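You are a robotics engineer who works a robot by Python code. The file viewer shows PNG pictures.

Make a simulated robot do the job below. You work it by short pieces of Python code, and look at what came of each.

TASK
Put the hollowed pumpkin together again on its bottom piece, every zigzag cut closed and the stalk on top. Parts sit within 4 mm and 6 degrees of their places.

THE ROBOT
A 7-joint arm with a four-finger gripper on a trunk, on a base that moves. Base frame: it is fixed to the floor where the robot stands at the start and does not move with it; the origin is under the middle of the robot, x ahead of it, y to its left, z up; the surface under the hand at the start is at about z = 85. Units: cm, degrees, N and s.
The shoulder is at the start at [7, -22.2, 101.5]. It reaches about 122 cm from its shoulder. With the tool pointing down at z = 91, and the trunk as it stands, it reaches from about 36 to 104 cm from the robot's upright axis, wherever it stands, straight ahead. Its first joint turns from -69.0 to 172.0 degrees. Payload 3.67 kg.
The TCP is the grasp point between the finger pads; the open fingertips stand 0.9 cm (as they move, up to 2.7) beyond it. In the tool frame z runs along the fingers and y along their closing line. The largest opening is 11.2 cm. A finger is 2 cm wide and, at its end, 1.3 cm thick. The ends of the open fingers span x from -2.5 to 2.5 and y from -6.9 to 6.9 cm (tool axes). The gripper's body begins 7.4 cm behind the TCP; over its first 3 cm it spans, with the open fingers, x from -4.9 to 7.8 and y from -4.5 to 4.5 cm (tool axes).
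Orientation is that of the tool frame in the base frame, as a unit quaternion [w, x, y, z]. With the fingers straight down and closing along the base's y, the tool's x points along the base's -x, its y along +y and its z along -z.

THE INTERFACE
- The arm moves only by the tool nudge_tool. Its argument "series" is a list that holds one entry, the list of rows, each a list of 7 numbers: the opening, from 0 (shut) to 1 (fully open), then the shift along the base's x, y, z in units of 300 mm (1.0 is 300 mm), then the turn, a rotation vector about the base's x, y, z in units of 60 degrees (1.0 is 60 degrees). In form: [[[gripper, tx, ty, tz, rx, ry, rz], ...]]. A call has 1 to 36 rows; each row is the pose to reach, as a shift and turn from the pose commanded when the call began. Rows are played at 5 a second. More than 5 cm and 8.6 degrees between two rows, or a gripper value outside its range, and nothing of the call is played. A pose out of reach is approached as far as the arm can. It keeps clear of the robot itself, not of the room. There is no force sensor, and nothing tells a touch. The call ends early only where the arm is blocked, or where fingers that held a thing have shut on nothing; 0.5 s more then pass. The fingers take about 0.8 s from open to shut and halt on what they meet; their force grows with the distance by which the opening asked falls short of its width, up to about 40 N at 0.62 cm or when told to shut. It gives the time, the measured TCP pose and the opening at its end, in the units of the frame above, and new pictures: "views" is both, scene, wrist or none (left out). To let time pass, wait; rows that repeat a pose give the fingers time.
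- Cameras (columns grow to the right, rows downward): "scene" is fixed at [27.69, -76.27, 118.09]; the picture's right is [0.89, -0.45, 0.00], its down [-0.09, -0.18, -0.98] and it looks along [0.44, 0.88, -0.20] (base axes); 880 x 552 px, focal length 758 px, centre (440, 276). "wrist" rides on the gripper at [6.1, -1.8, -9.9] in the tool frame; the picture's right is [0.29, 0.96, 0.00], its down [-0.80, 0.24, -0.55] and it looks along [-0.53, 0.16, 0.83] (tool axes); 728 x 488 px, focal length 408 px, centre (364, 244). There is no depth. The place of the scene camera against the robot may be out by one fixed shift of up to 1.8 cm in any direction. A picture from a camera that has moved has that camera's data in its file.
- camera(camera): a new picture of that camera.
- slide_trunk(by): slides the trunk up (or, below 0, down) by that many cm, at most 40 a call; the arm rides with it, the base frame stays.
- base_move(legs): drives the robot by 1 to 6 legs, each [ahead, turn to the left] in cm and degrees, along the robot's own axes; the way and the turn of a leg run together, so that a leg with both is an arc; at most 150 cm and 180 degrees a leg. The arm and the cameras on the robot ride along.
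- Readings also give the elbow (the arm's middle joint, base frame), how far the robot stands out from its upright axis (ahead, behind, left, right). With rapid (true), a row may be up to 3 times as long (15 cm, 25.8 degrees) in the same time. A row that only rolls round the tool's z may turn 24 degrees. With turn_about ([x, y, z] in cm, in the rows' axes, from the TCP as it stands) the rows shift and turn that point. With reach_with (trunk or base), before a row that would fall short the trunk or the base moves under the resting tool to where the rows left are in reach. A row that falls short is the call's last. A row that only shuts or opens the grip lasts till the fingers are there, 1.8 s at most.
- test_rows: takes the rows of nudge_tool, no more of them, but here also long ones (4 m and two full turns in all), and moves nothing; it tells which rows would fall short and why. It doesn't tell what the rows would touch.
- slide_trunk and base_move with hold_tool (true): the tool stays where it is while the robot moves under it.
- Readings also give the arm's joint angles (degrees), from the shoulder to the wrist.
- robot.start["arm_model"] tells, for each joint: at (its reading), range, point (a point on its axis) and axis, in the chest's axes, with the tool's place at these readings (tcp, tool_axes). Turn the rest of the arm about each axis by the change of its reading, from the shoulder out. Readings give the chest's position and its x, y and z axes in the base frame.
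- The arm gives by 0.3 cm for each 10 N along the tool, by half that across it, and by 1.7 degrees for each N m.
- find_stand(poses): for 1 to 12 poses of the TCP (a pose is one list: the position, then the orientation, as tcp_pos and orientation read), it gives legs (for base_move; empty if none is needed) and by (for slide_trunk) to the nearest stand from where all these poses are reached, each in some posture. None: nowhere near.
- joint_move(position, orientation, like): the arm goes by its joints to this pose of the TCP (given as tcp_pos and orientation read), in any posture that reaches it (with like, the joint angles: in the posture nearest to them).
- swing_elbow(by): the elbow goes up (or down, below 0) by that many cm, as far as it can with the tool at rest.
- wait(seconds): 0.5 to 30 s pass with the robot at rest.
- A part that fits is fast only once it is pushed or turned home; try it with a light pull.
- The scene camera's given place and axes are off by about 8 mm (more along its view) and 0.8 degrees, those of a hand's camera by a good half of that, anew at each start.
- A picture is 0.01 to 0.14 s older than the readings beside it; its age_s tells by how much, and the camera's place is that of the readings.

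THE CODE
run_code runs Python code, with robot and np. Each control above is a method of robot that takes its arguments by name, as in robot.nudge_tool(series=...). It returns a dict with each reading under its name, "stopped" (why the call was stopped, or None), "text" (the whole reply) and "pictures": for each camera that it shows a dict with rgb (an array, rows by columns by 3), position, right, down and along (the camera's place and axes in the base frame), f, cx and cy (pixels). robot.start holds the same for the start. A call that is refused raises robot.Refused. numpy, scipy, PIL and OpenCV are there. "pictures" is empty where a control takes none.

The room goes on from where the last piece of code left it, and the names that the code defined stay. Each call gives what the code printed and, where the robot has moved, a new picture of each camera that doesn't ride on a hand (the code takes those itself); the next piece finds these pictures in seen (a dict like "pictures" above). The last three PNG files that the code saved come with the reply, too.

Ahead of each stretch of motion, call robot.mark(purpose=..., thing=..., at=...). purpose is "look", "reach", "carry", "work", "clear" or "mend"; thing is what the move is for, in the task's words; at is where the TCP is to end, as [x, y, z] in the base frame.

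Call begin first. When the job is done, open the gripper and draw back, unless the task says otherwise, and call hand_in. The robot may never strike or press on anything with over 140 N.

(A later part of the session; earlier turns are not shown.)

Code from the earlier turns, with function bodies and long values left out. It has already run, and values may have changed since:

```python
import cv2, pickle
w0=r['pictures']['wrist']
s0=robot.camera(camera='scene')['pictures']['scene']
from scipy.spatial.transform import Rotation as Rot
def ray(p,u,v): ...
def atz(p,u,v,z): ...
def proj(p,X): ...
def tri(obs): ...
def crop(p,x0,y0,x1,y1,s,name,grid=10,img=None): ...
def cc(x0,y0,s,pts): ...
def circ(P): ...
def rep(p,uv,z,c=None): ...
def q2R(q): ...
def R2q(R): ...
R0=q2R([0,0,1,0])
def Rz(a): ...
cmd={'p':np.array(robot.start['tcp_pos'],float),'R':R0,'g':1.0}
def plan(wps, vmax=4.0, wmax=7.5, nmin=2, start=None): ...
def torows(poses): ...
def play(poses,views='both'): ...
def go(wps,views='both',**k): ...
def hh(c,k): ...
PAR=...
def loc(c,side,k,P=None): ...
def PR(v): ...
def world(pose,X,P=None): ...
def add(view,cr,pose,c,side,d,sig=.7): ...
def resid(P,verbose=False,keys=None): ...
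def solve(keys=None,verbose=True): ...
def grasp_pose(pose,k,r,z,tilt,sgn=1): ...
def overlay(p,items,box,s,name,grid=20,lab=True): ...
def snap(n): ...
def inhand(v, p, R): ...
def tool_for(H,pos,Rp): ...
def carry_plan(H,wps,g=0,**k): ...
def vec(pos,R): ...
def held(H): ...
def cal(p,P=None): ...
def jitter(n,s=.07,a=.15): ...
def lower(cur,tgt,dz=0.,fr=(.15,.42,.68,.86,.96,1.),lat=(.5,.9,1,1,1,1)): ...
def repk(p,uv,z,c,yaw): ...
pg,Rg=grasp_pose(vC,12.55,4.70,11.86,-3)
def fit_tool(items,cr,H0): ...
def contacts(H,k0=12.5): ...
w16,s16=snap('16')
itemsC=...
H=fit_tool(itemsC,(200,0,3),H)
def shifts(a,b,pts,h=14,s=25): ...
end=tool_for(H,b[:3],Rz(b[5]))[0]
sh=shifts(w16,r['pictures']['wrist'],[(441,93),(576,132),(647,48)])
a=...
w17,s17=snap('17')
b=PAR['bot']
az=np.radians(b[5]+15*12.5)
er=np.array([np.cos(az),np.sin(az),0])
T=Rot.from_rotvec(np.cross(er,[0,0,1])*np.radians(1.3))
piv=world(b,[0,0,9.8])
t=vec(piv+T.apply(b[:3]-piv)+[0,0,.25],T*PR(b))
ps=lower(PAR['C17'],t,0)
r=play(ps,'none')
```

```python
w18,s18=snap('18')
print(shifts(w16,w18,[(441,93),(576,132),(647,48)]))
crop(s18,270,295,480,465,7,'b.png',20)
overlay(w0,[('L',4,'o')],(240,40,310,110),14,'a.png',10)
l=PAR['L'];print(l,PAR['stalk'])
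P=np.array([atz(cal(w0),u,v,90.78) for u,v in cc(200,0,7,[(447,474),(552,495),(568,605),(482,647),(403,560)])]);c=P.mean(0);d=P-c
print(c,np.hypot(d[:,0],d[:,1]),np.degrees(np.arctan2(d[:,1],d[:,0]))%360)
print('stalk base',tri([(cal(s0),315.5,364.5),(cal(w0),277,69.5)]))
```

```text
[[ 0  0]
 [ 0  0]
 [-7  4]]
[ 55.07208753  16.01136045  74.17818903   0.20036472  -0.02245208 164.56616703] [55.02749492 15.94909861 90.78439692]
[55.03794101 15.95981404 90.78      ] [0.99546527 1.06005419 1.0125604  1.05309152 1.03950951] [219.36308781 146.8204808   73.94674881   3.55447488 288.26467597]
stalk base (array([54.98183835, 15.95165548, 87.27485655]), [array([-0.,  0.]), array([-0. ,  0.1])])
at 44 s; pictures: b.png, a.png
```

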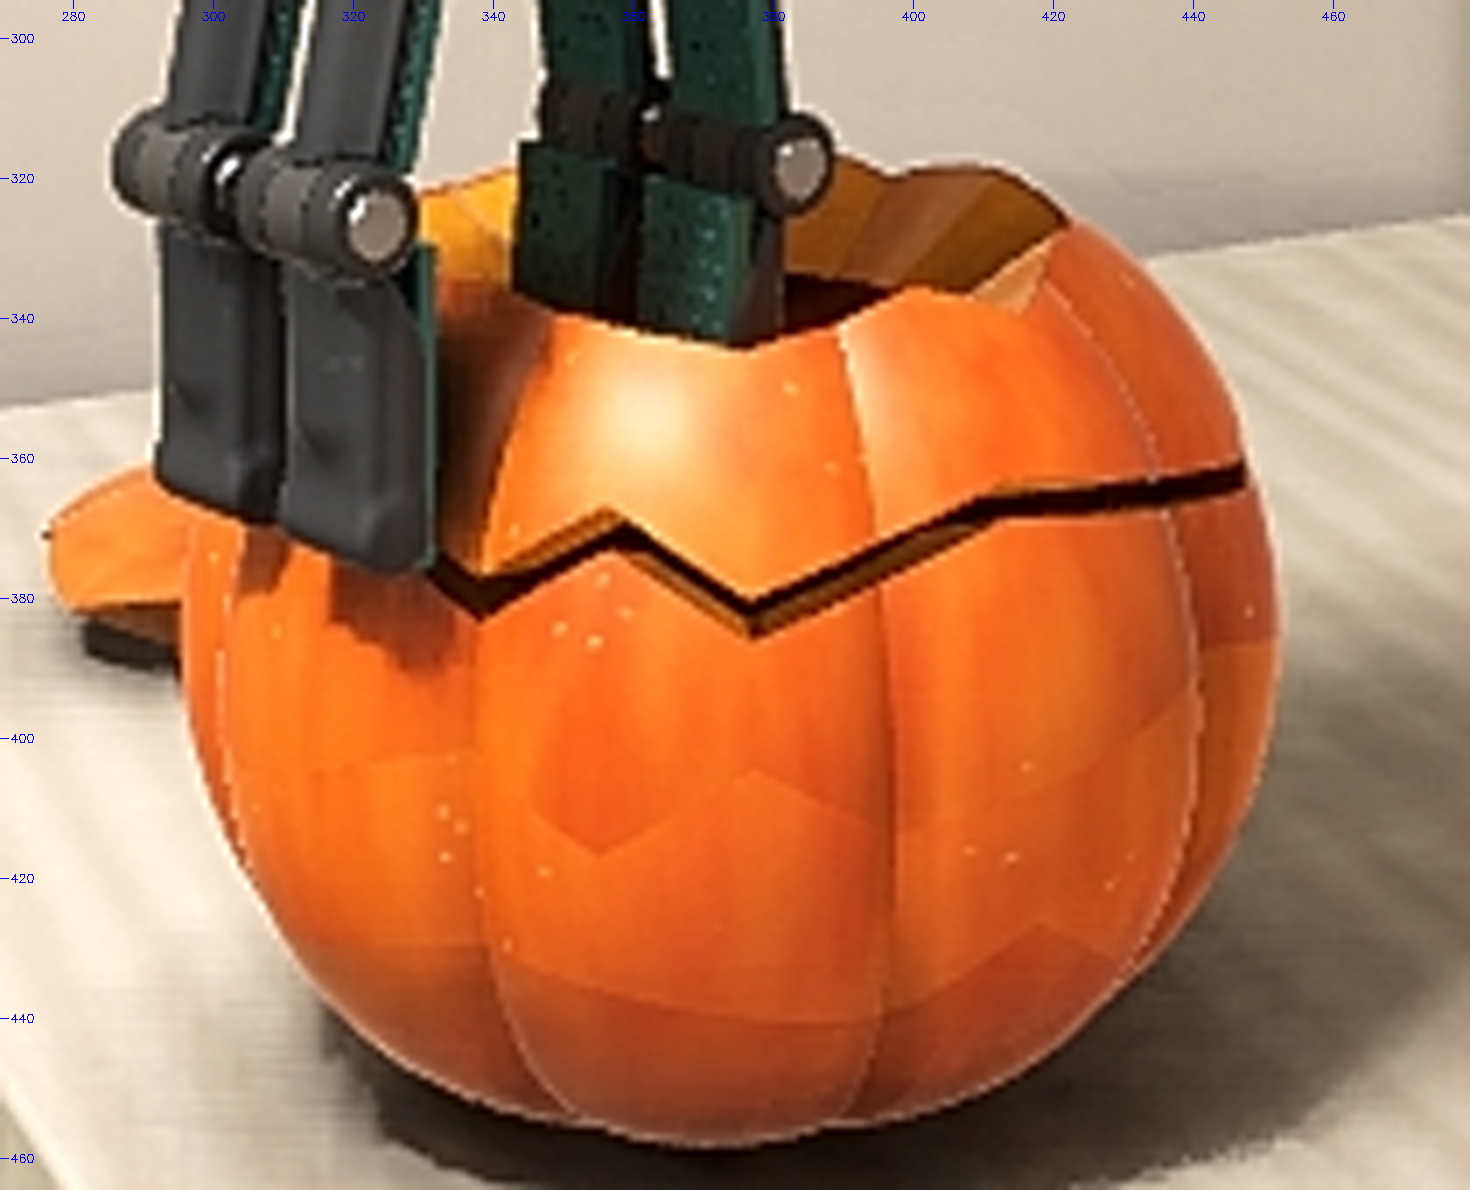

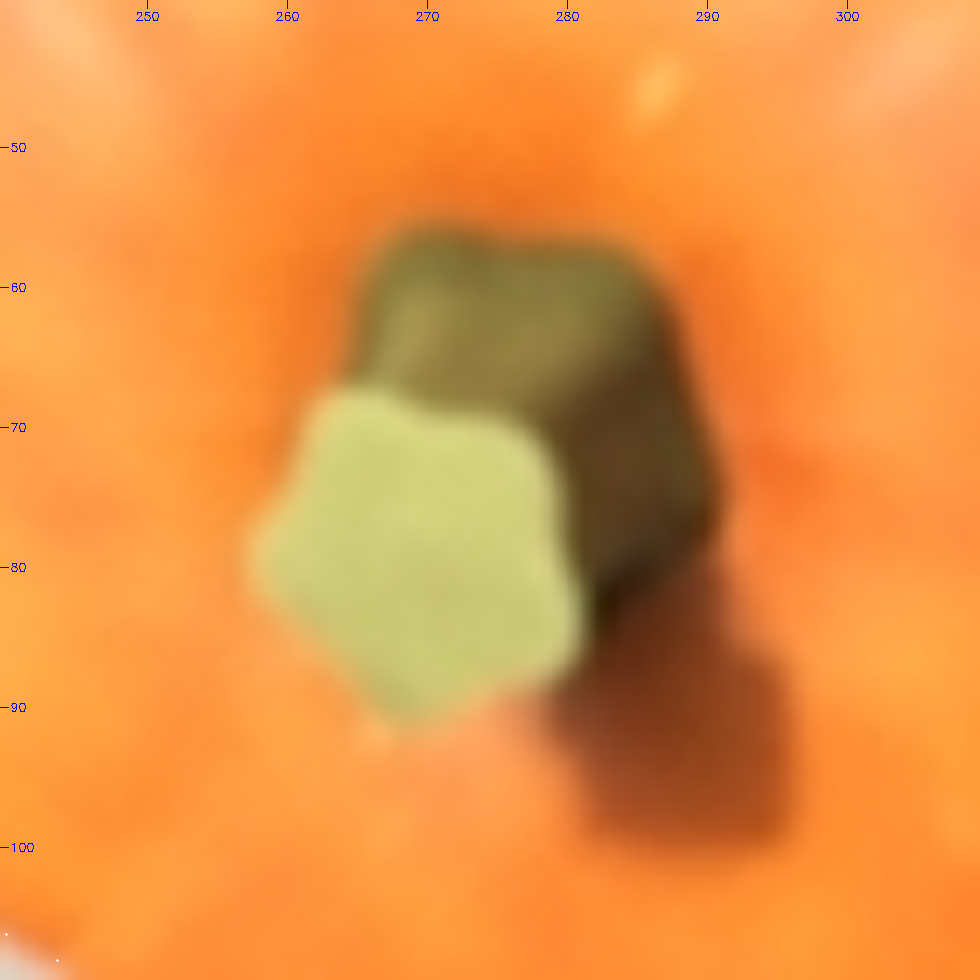

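```python
p0,Rc=cmd['p'].copy(),cmd['R']
tipo=p0+Rc.apply([0,-2.5,2.4]);T=Rot.from_rotvec(np.cross(er,[0,0,1])*np.radians(.8))
p1=tipo+T.apply(p0-tipo)+[0,0,-.08];R1=T*Rc
robot.mark(purpose='clear',thing='third ring of the pumpkin',at=p1.tolist())
r=play([(p1,R1,.34),(p1,R1,.47),(p1,R1,.57),(p1,R1,.71)],'none')
```

```text
log 21 rows 4 stopped None tcp [50.23, -7.83, 97.36] err [ 0.11 -0.01  0.04] [-0.04 -0.04 -0.05] w 7.96 q [132.4, 39.3, 66.9, 127.8, 123.8, 78.9, -31.6] elbow [39.45, -52.42, 129.28]
at 46 s; pictures: scene
```

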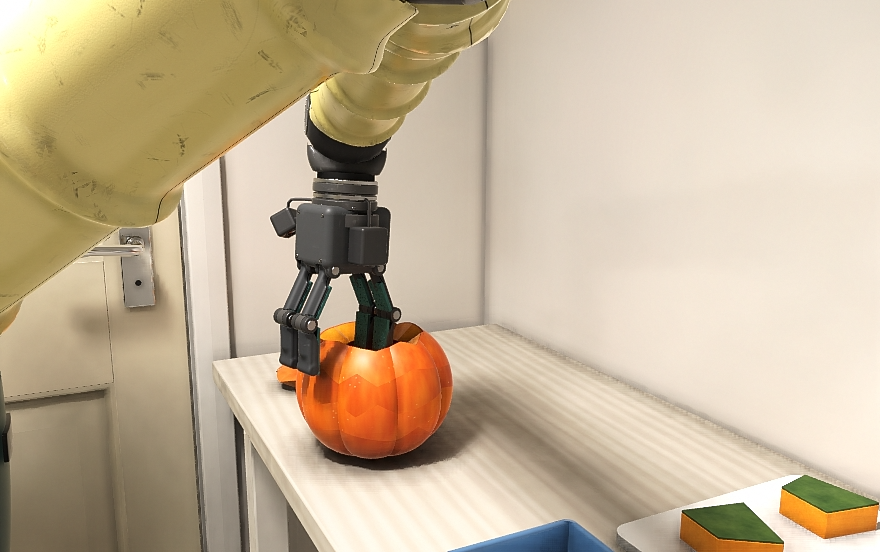

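```python
w19,s19=snap('19')
overlay(s19,[('bot',4,'o')],(270,295,480,465),7,'b.png',20)
overlay(w19,[('bot',4,'i'),('bot',4,'o')],(200,0,728,400),3,'a.png',20)
```

```text
at 46 s; pictures: b.png, a.png
```

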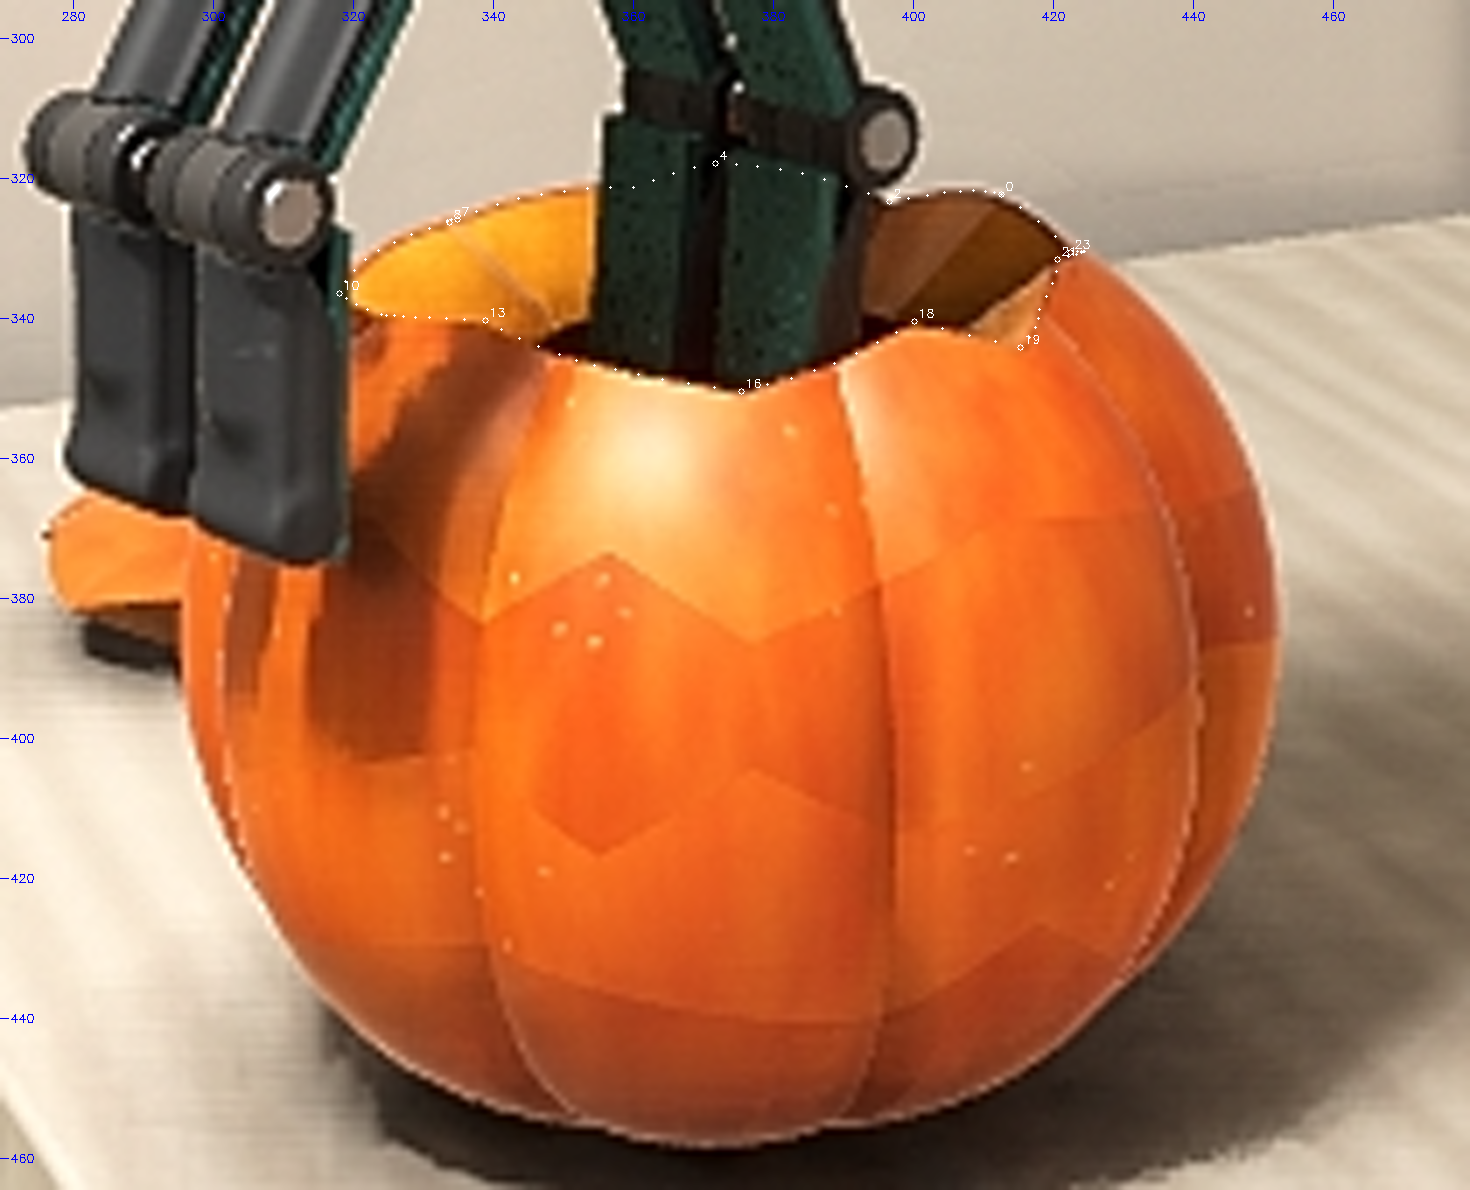

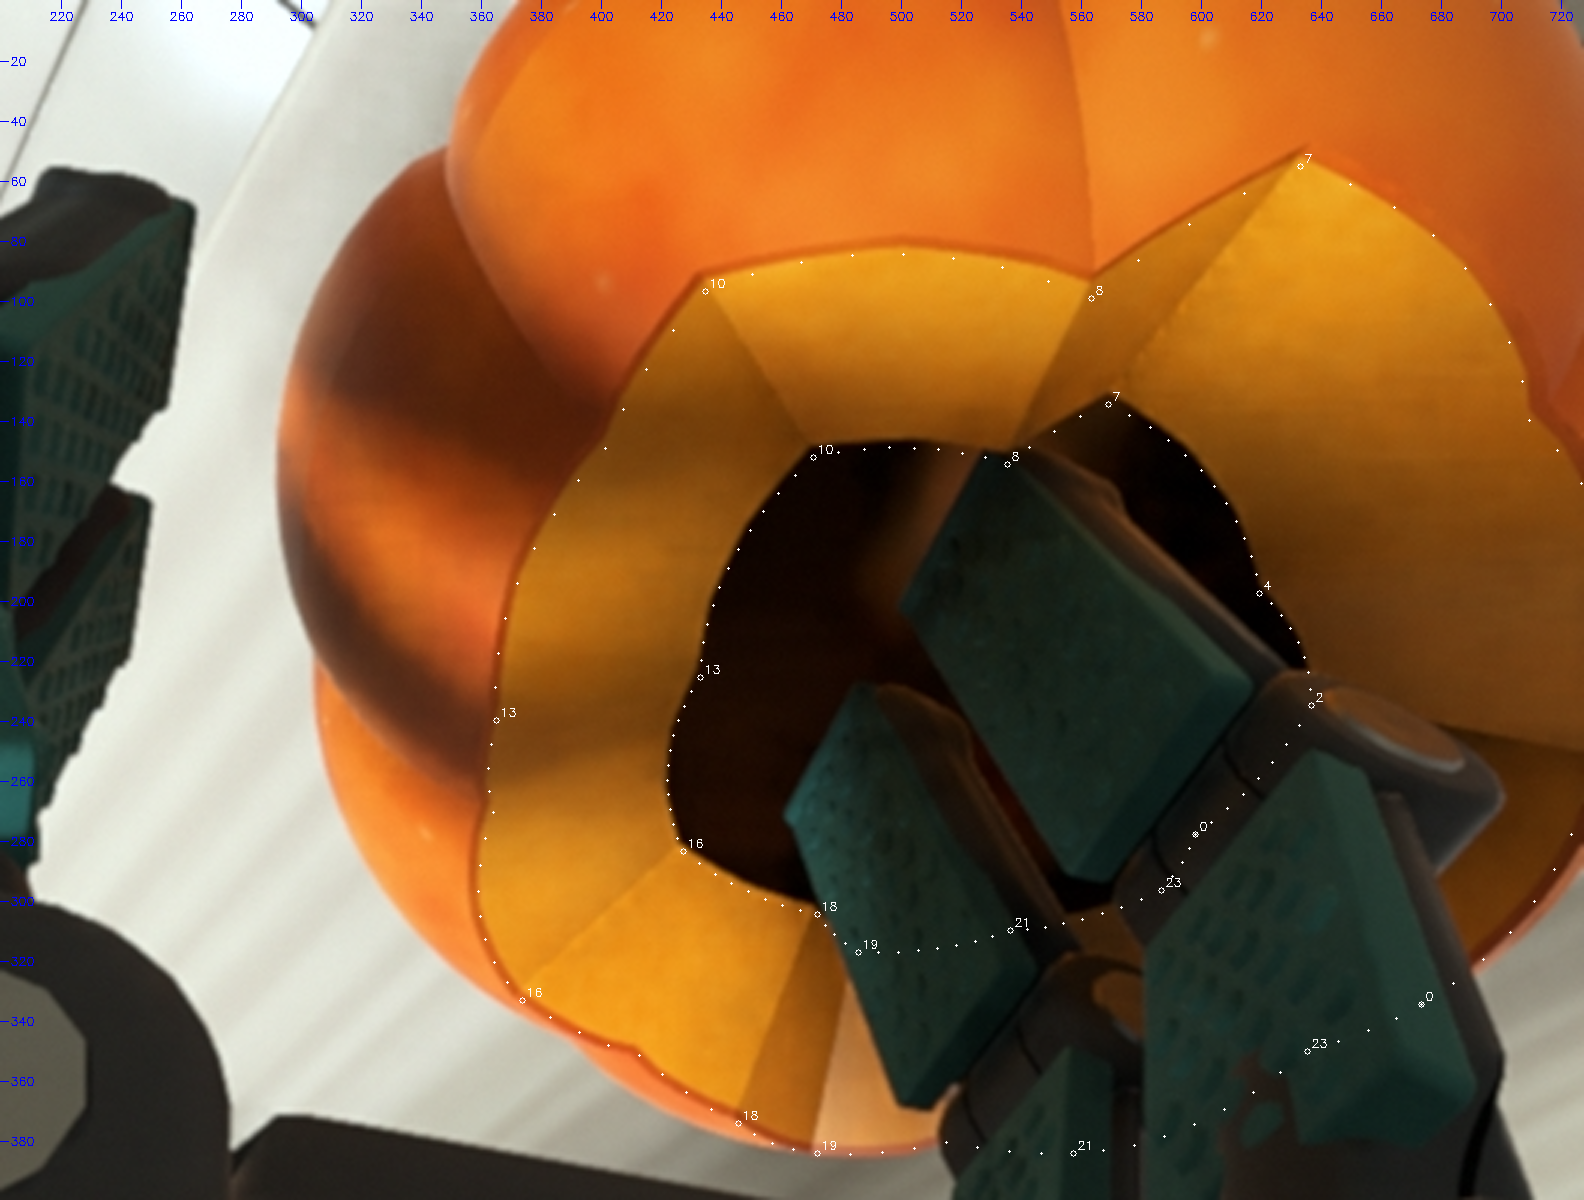

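```python
p0,Rc=cmd['p'].copy(),cmd['R']
pg=np.array([55.03,15.96,90.9]);Rg=Rz(-51.7)*R0;pre=pg+[0,0,5.5]
e=Rc.apply([.1,0,0])
up=[(p0+e*s+[0,0,dz],Rc,.71) for s,dz in((.6,.6),(1,1.8),(1.5,3.4))]
ps=up+plan([(p0+[.2,2.2,5.4],Rc,.68),([53,5.5,102.3],Rz(-60)*R0,.58),(pre,Rg,.5)],vmax=3.4,start=dict(p=up[-1][0],R=Rc,g=.71))
for p,R,g in ps: print(p.round(1),end=' ')
print(robot.test_rows(series=[torows(ps+[(pg,Rg,.5)])])['text'])
robot.mark(purpose='reach',thing='top piece with the stalk',at=pg.tolist())
r=play(ps,'none')
```

```text
[50.1 -7.8 97.9] [50.1 -7.7 99.1] [ 50.1  -7.7 100.7] [ 50.2  -6.7 102. ] [ 50.5  -4.4 102.7] [ 51.4  -1.  102.6] [ 52.3   2.7 102.5] [ 53.1   6.2 102.2] [ 53.8   9.3 101.2] [54.4 12.4 99.3] [54.8 14.8 97.4] [55.  16.  96.4] every row is in reach
log 22 rows 12 stopped None tcp [55.0, 16.2, 96.57] err [-0.03  0.24  0.17] [-0.21  0.1   0.  ] w 5.58 q [125.5, 12.6, 73.9, 109.3, 121.5, 73.6, -41.2] elbow [49.67, -29.97, 130.47]
at 49 s; pictures: scene
```

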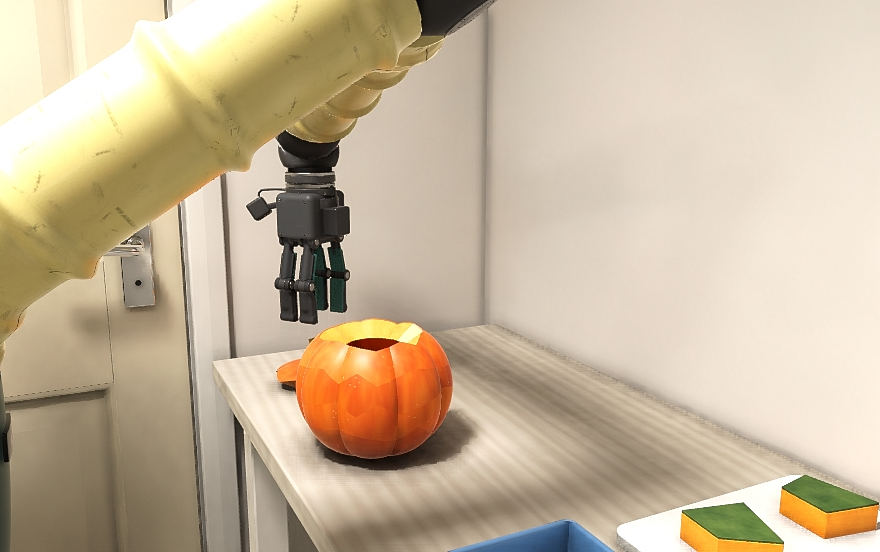

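```python
w20,s20=snap('20')
overlay(s20,[('bot',4,'o'),('bot',4,'i')],(270,280,480,465),6,'b.png',20)
overlay(w20,[('L',4,'o')],(200,0,560,300),4,'a.png',20)
print(proj(cal(w20),PAR['stalk']))
```

```text
[370.85424683 145.610446  ]
at 49 s; pictures: b.png, a.png
```

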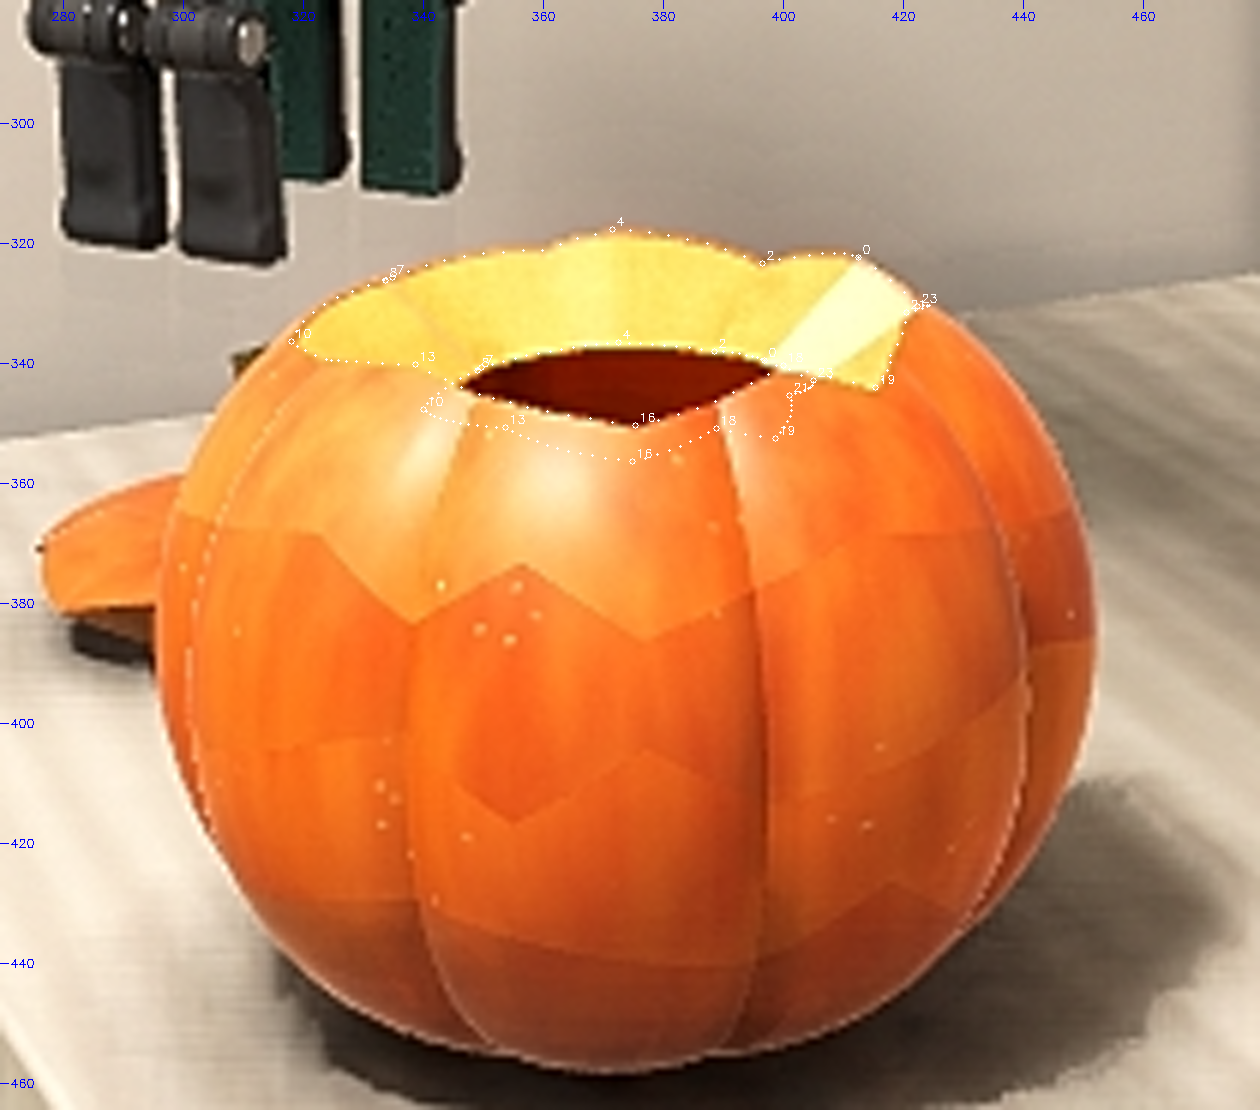

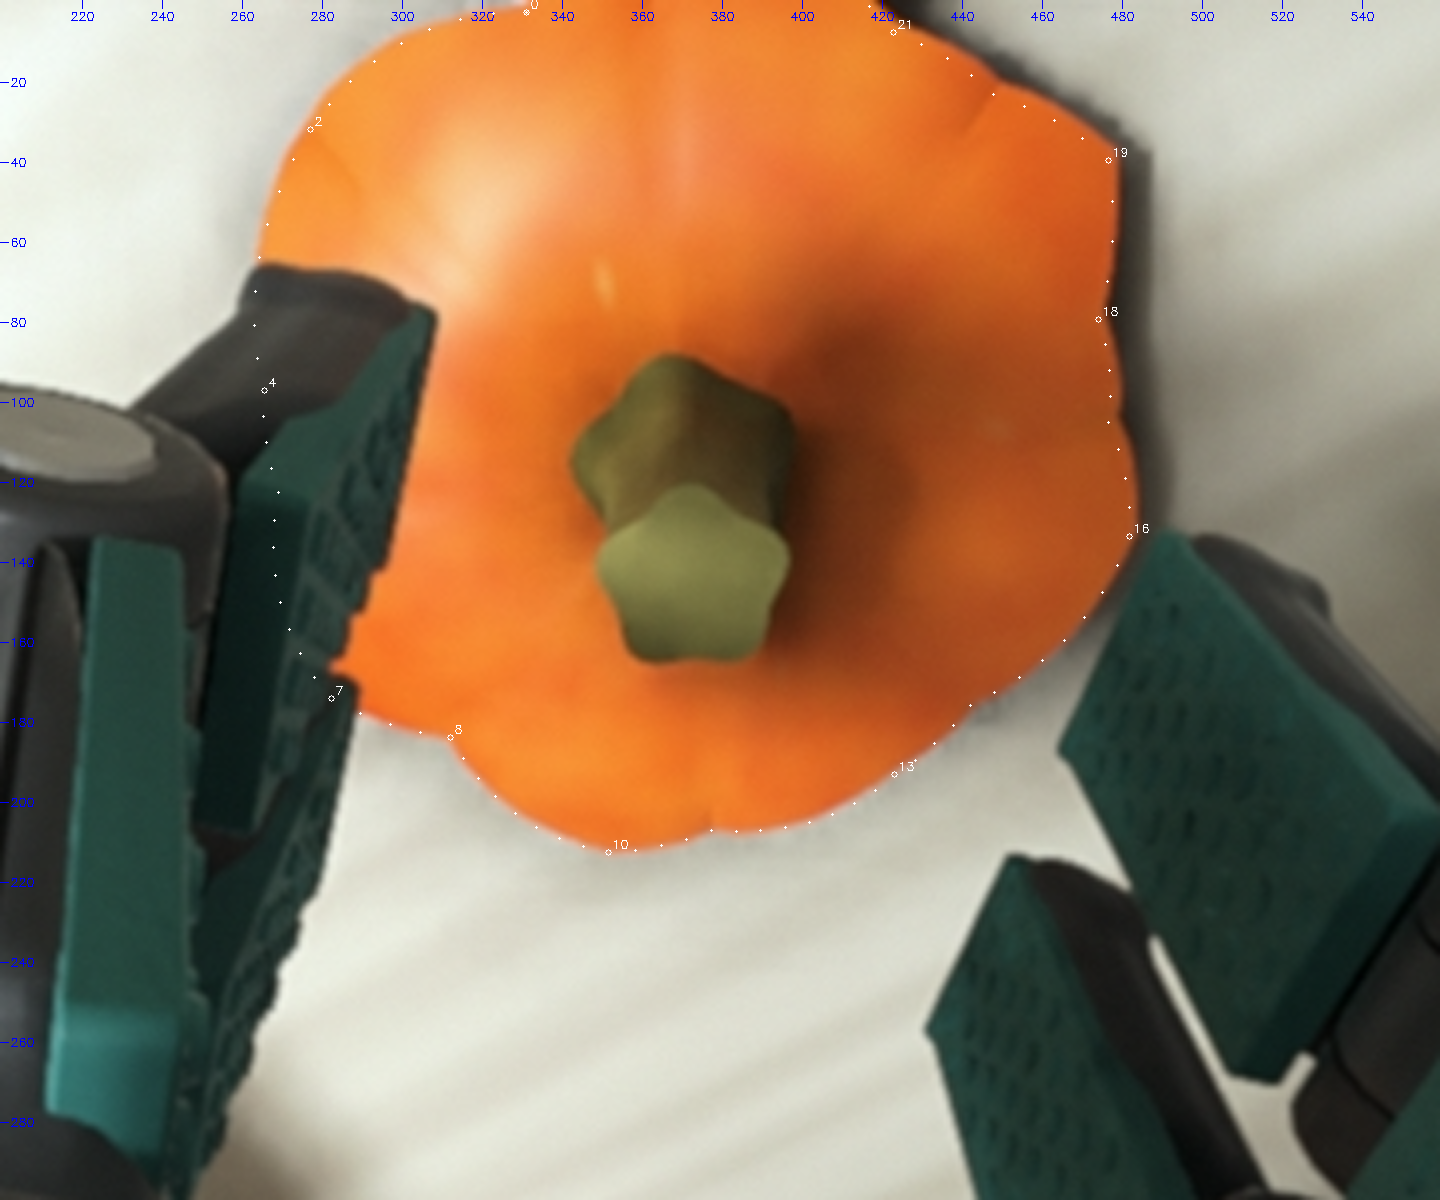

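```python
st=atz(cal(w20),372.7,143.5,90.8);print(st)
pg=np.r_[(st[:2]+pg[:2])/2,90.8]
robot.mark(purpose='reach',thing='top piece with the stalk',at=pg.tolist())
r=go([(pg,Rg,.36)],views='wrist',vmax=1.6)
w=r['pictures']['wrist'];u,v=proj(cal(w),st).round().astype(int);col=w['rgb'][v-8:v+8,u-8:u+8].reshape(-1,3).mean(0);print(u,v,col)
if col[1]>.8*col[0] and col[2]<.8*col[1]:
    r=play([(pg,Rg,g) for g in(.24,.14,0)],'none')
```

```text
[54.99306369 16.06159183 90.8       ]
log 23 rows 5 stopped None tcp [55.0, 15.96, 90.64] err [-0.01 -0.05 -0.16] [-0.1   0.05  0.  ] w 3.9 q [122.6, 11.8, 70.9, 111.5, 117.2, 69.4, -39.1] elbow [51.4, -29.53, 128.23]
380 213 [122.00390625 119.7734375   68.5234375 ]
log 24 rows 3 stopped None tcp [55.17, 16.08, 90.94] err [0.16 0.07 0.14] [ 0.   0.  -0.1] w 1.41 q [122.6, 11.9, 70.9, 111.4, 117.2, 69.4, -39.2] elbow [51.2, -29.76, 128.24]
at 52 s; pictures: scene
```

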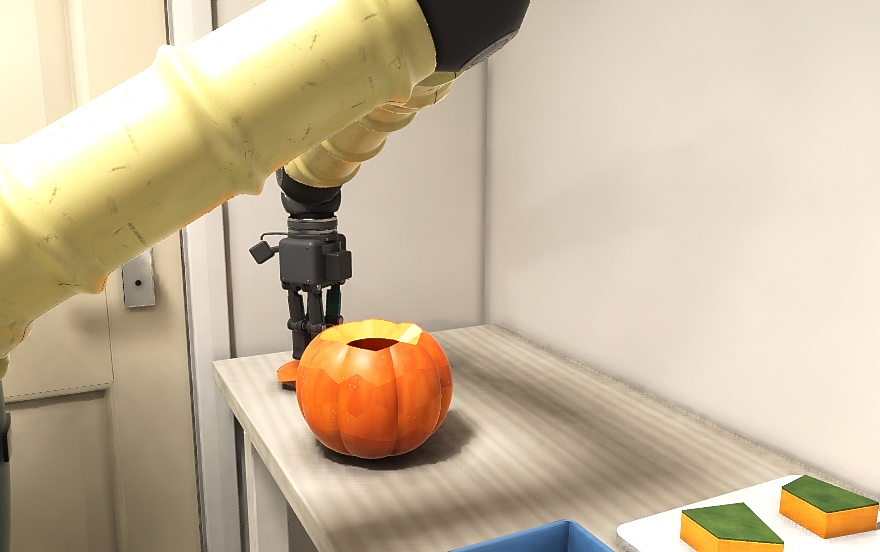

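```python
w21,s21=snap('21')
overlay(w21,[('L',4,'o')],(180,0,620,340),3.5,'a.png',20)
crop(s21,255,270,385,400,7,'b.png',20);
```

```text
at 52 s; pictures: a.png, b.png
```

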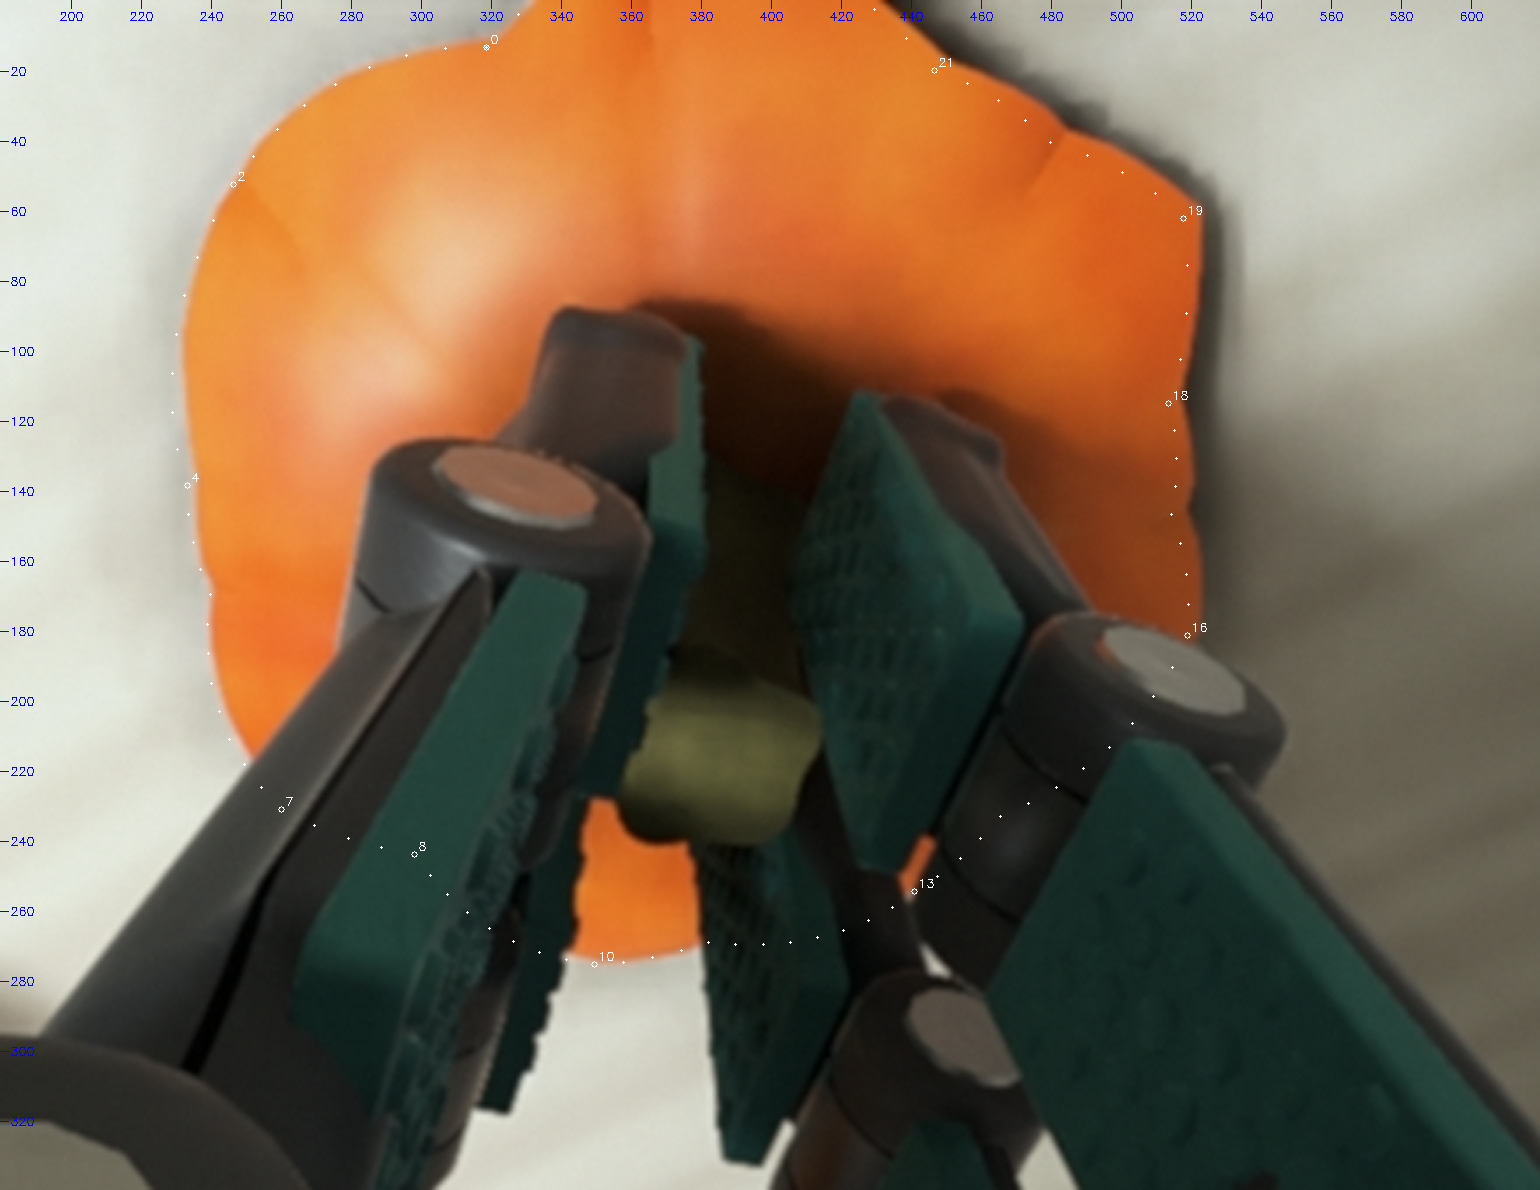

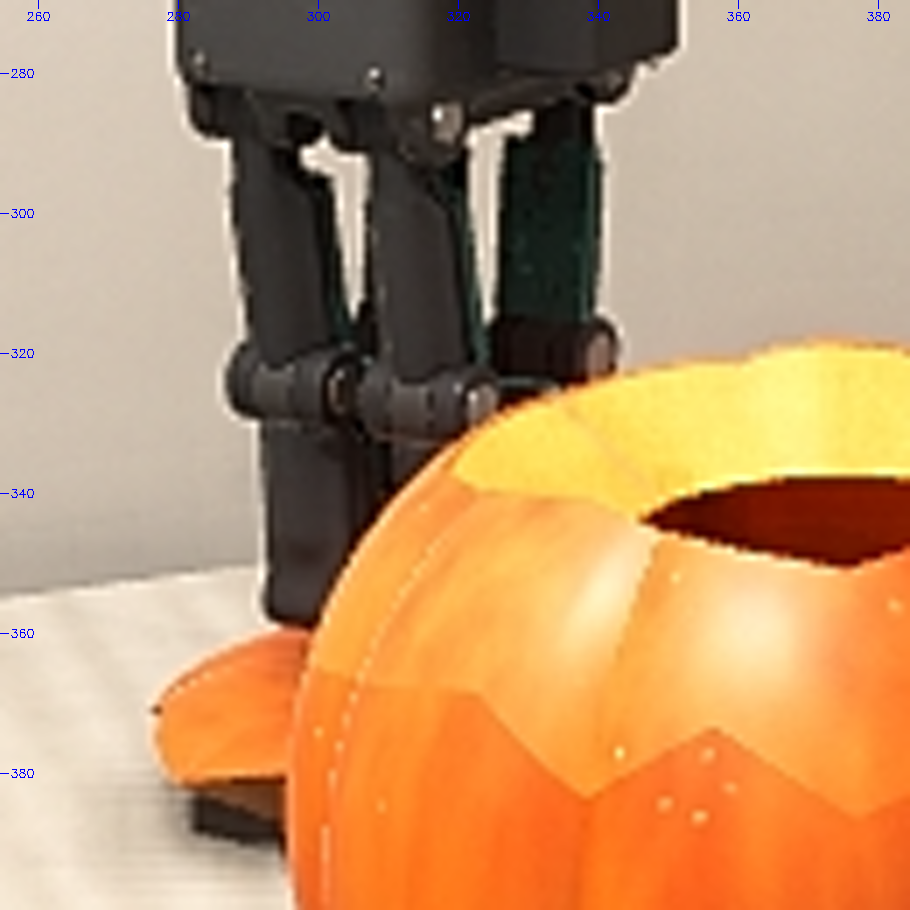

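```python
vL=PAR['L'].copy();vL[3:5]=0;vL[:2]=pg[:2]
H=inhand(vL,cmd['p'],cmd['R'])
itemsL=[(4,'o',{0:(497,38),21:(950,60),20:(1066,128),19:(1203,207),18:(1184,400),17:(1190,510),5:(213,588),10:(607,962)})]
_=fit_tool(itemsL,(180,0,3.5),H)
a=held(H);b=PAR['bot']
m1=a[:3]*.75+b[:3]*.25;m1[2]=86.3;m2=a[:3]*.42+b[:3]*.58;m2[2]=88.6
ps=carry_plan(H,[(a[:3]+[0,0,2],Rz(a[5])),(m1,Rz(a[5]-58)),(m2,Rz(a[5]-100)),(b[:3]+[0,0,2.8],Rz(b[5]))],g=0,vmax=2.5,wmax=7.8)
print(robot.test_rows(series=[torows(ps)])['text'])
robot.mark(purpose='carry',thing='top piece with the stalk',at=(ps[-1][0]-[0,0,2.8]).tolist())
r=play(ps,'none')
```

```text
rms 0.67 dp [ 0.12  0.15 -0.01] dR [-0.72  0.45 -0.18]
every row is in reach
log 25 rows 22 stopped None tcp [54.57, -6.16, 104.51] err [-0.07  0.14  0.09] [ 0.22 -0.05  0.16] w 1.41 q [151.6, 30.0, 50.4, 120.3, 136.4, 69.2, 87.8] elbow [30.89, -45.52, 141.31]
at 57 s; pictures: scene
```

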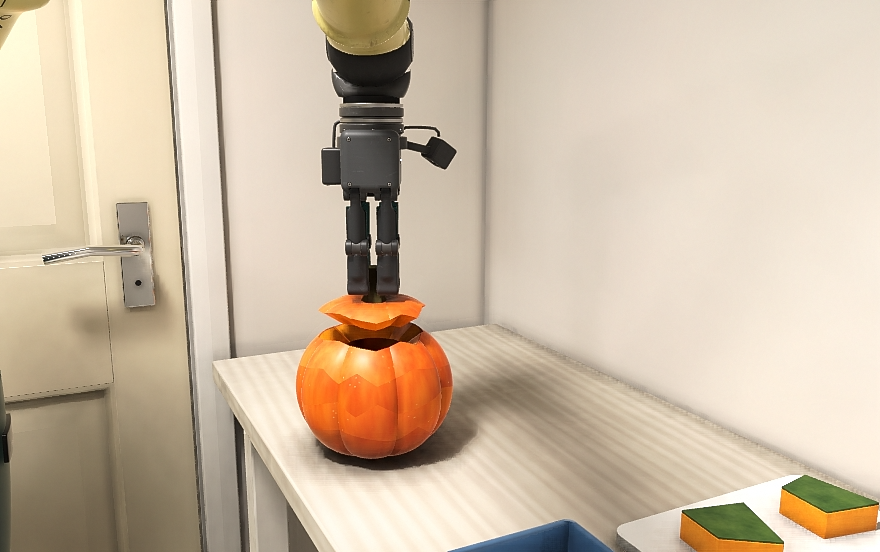

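```python
w22,s22=snap('22');PAR['L22']=held(H)
overlay(w22,[('L22',4,'o')],(180,0,620,340),3.5,'a.png',20)
crop(s22,290,270,460,390,9,'b.png',20)
overlay(s22,[('L22',4,'o'),('L22',4,'i')],(290,270,460,390),9,'c.png',20)
```

```text
at 57 s; pictures: a.png, b.png, c.png
```

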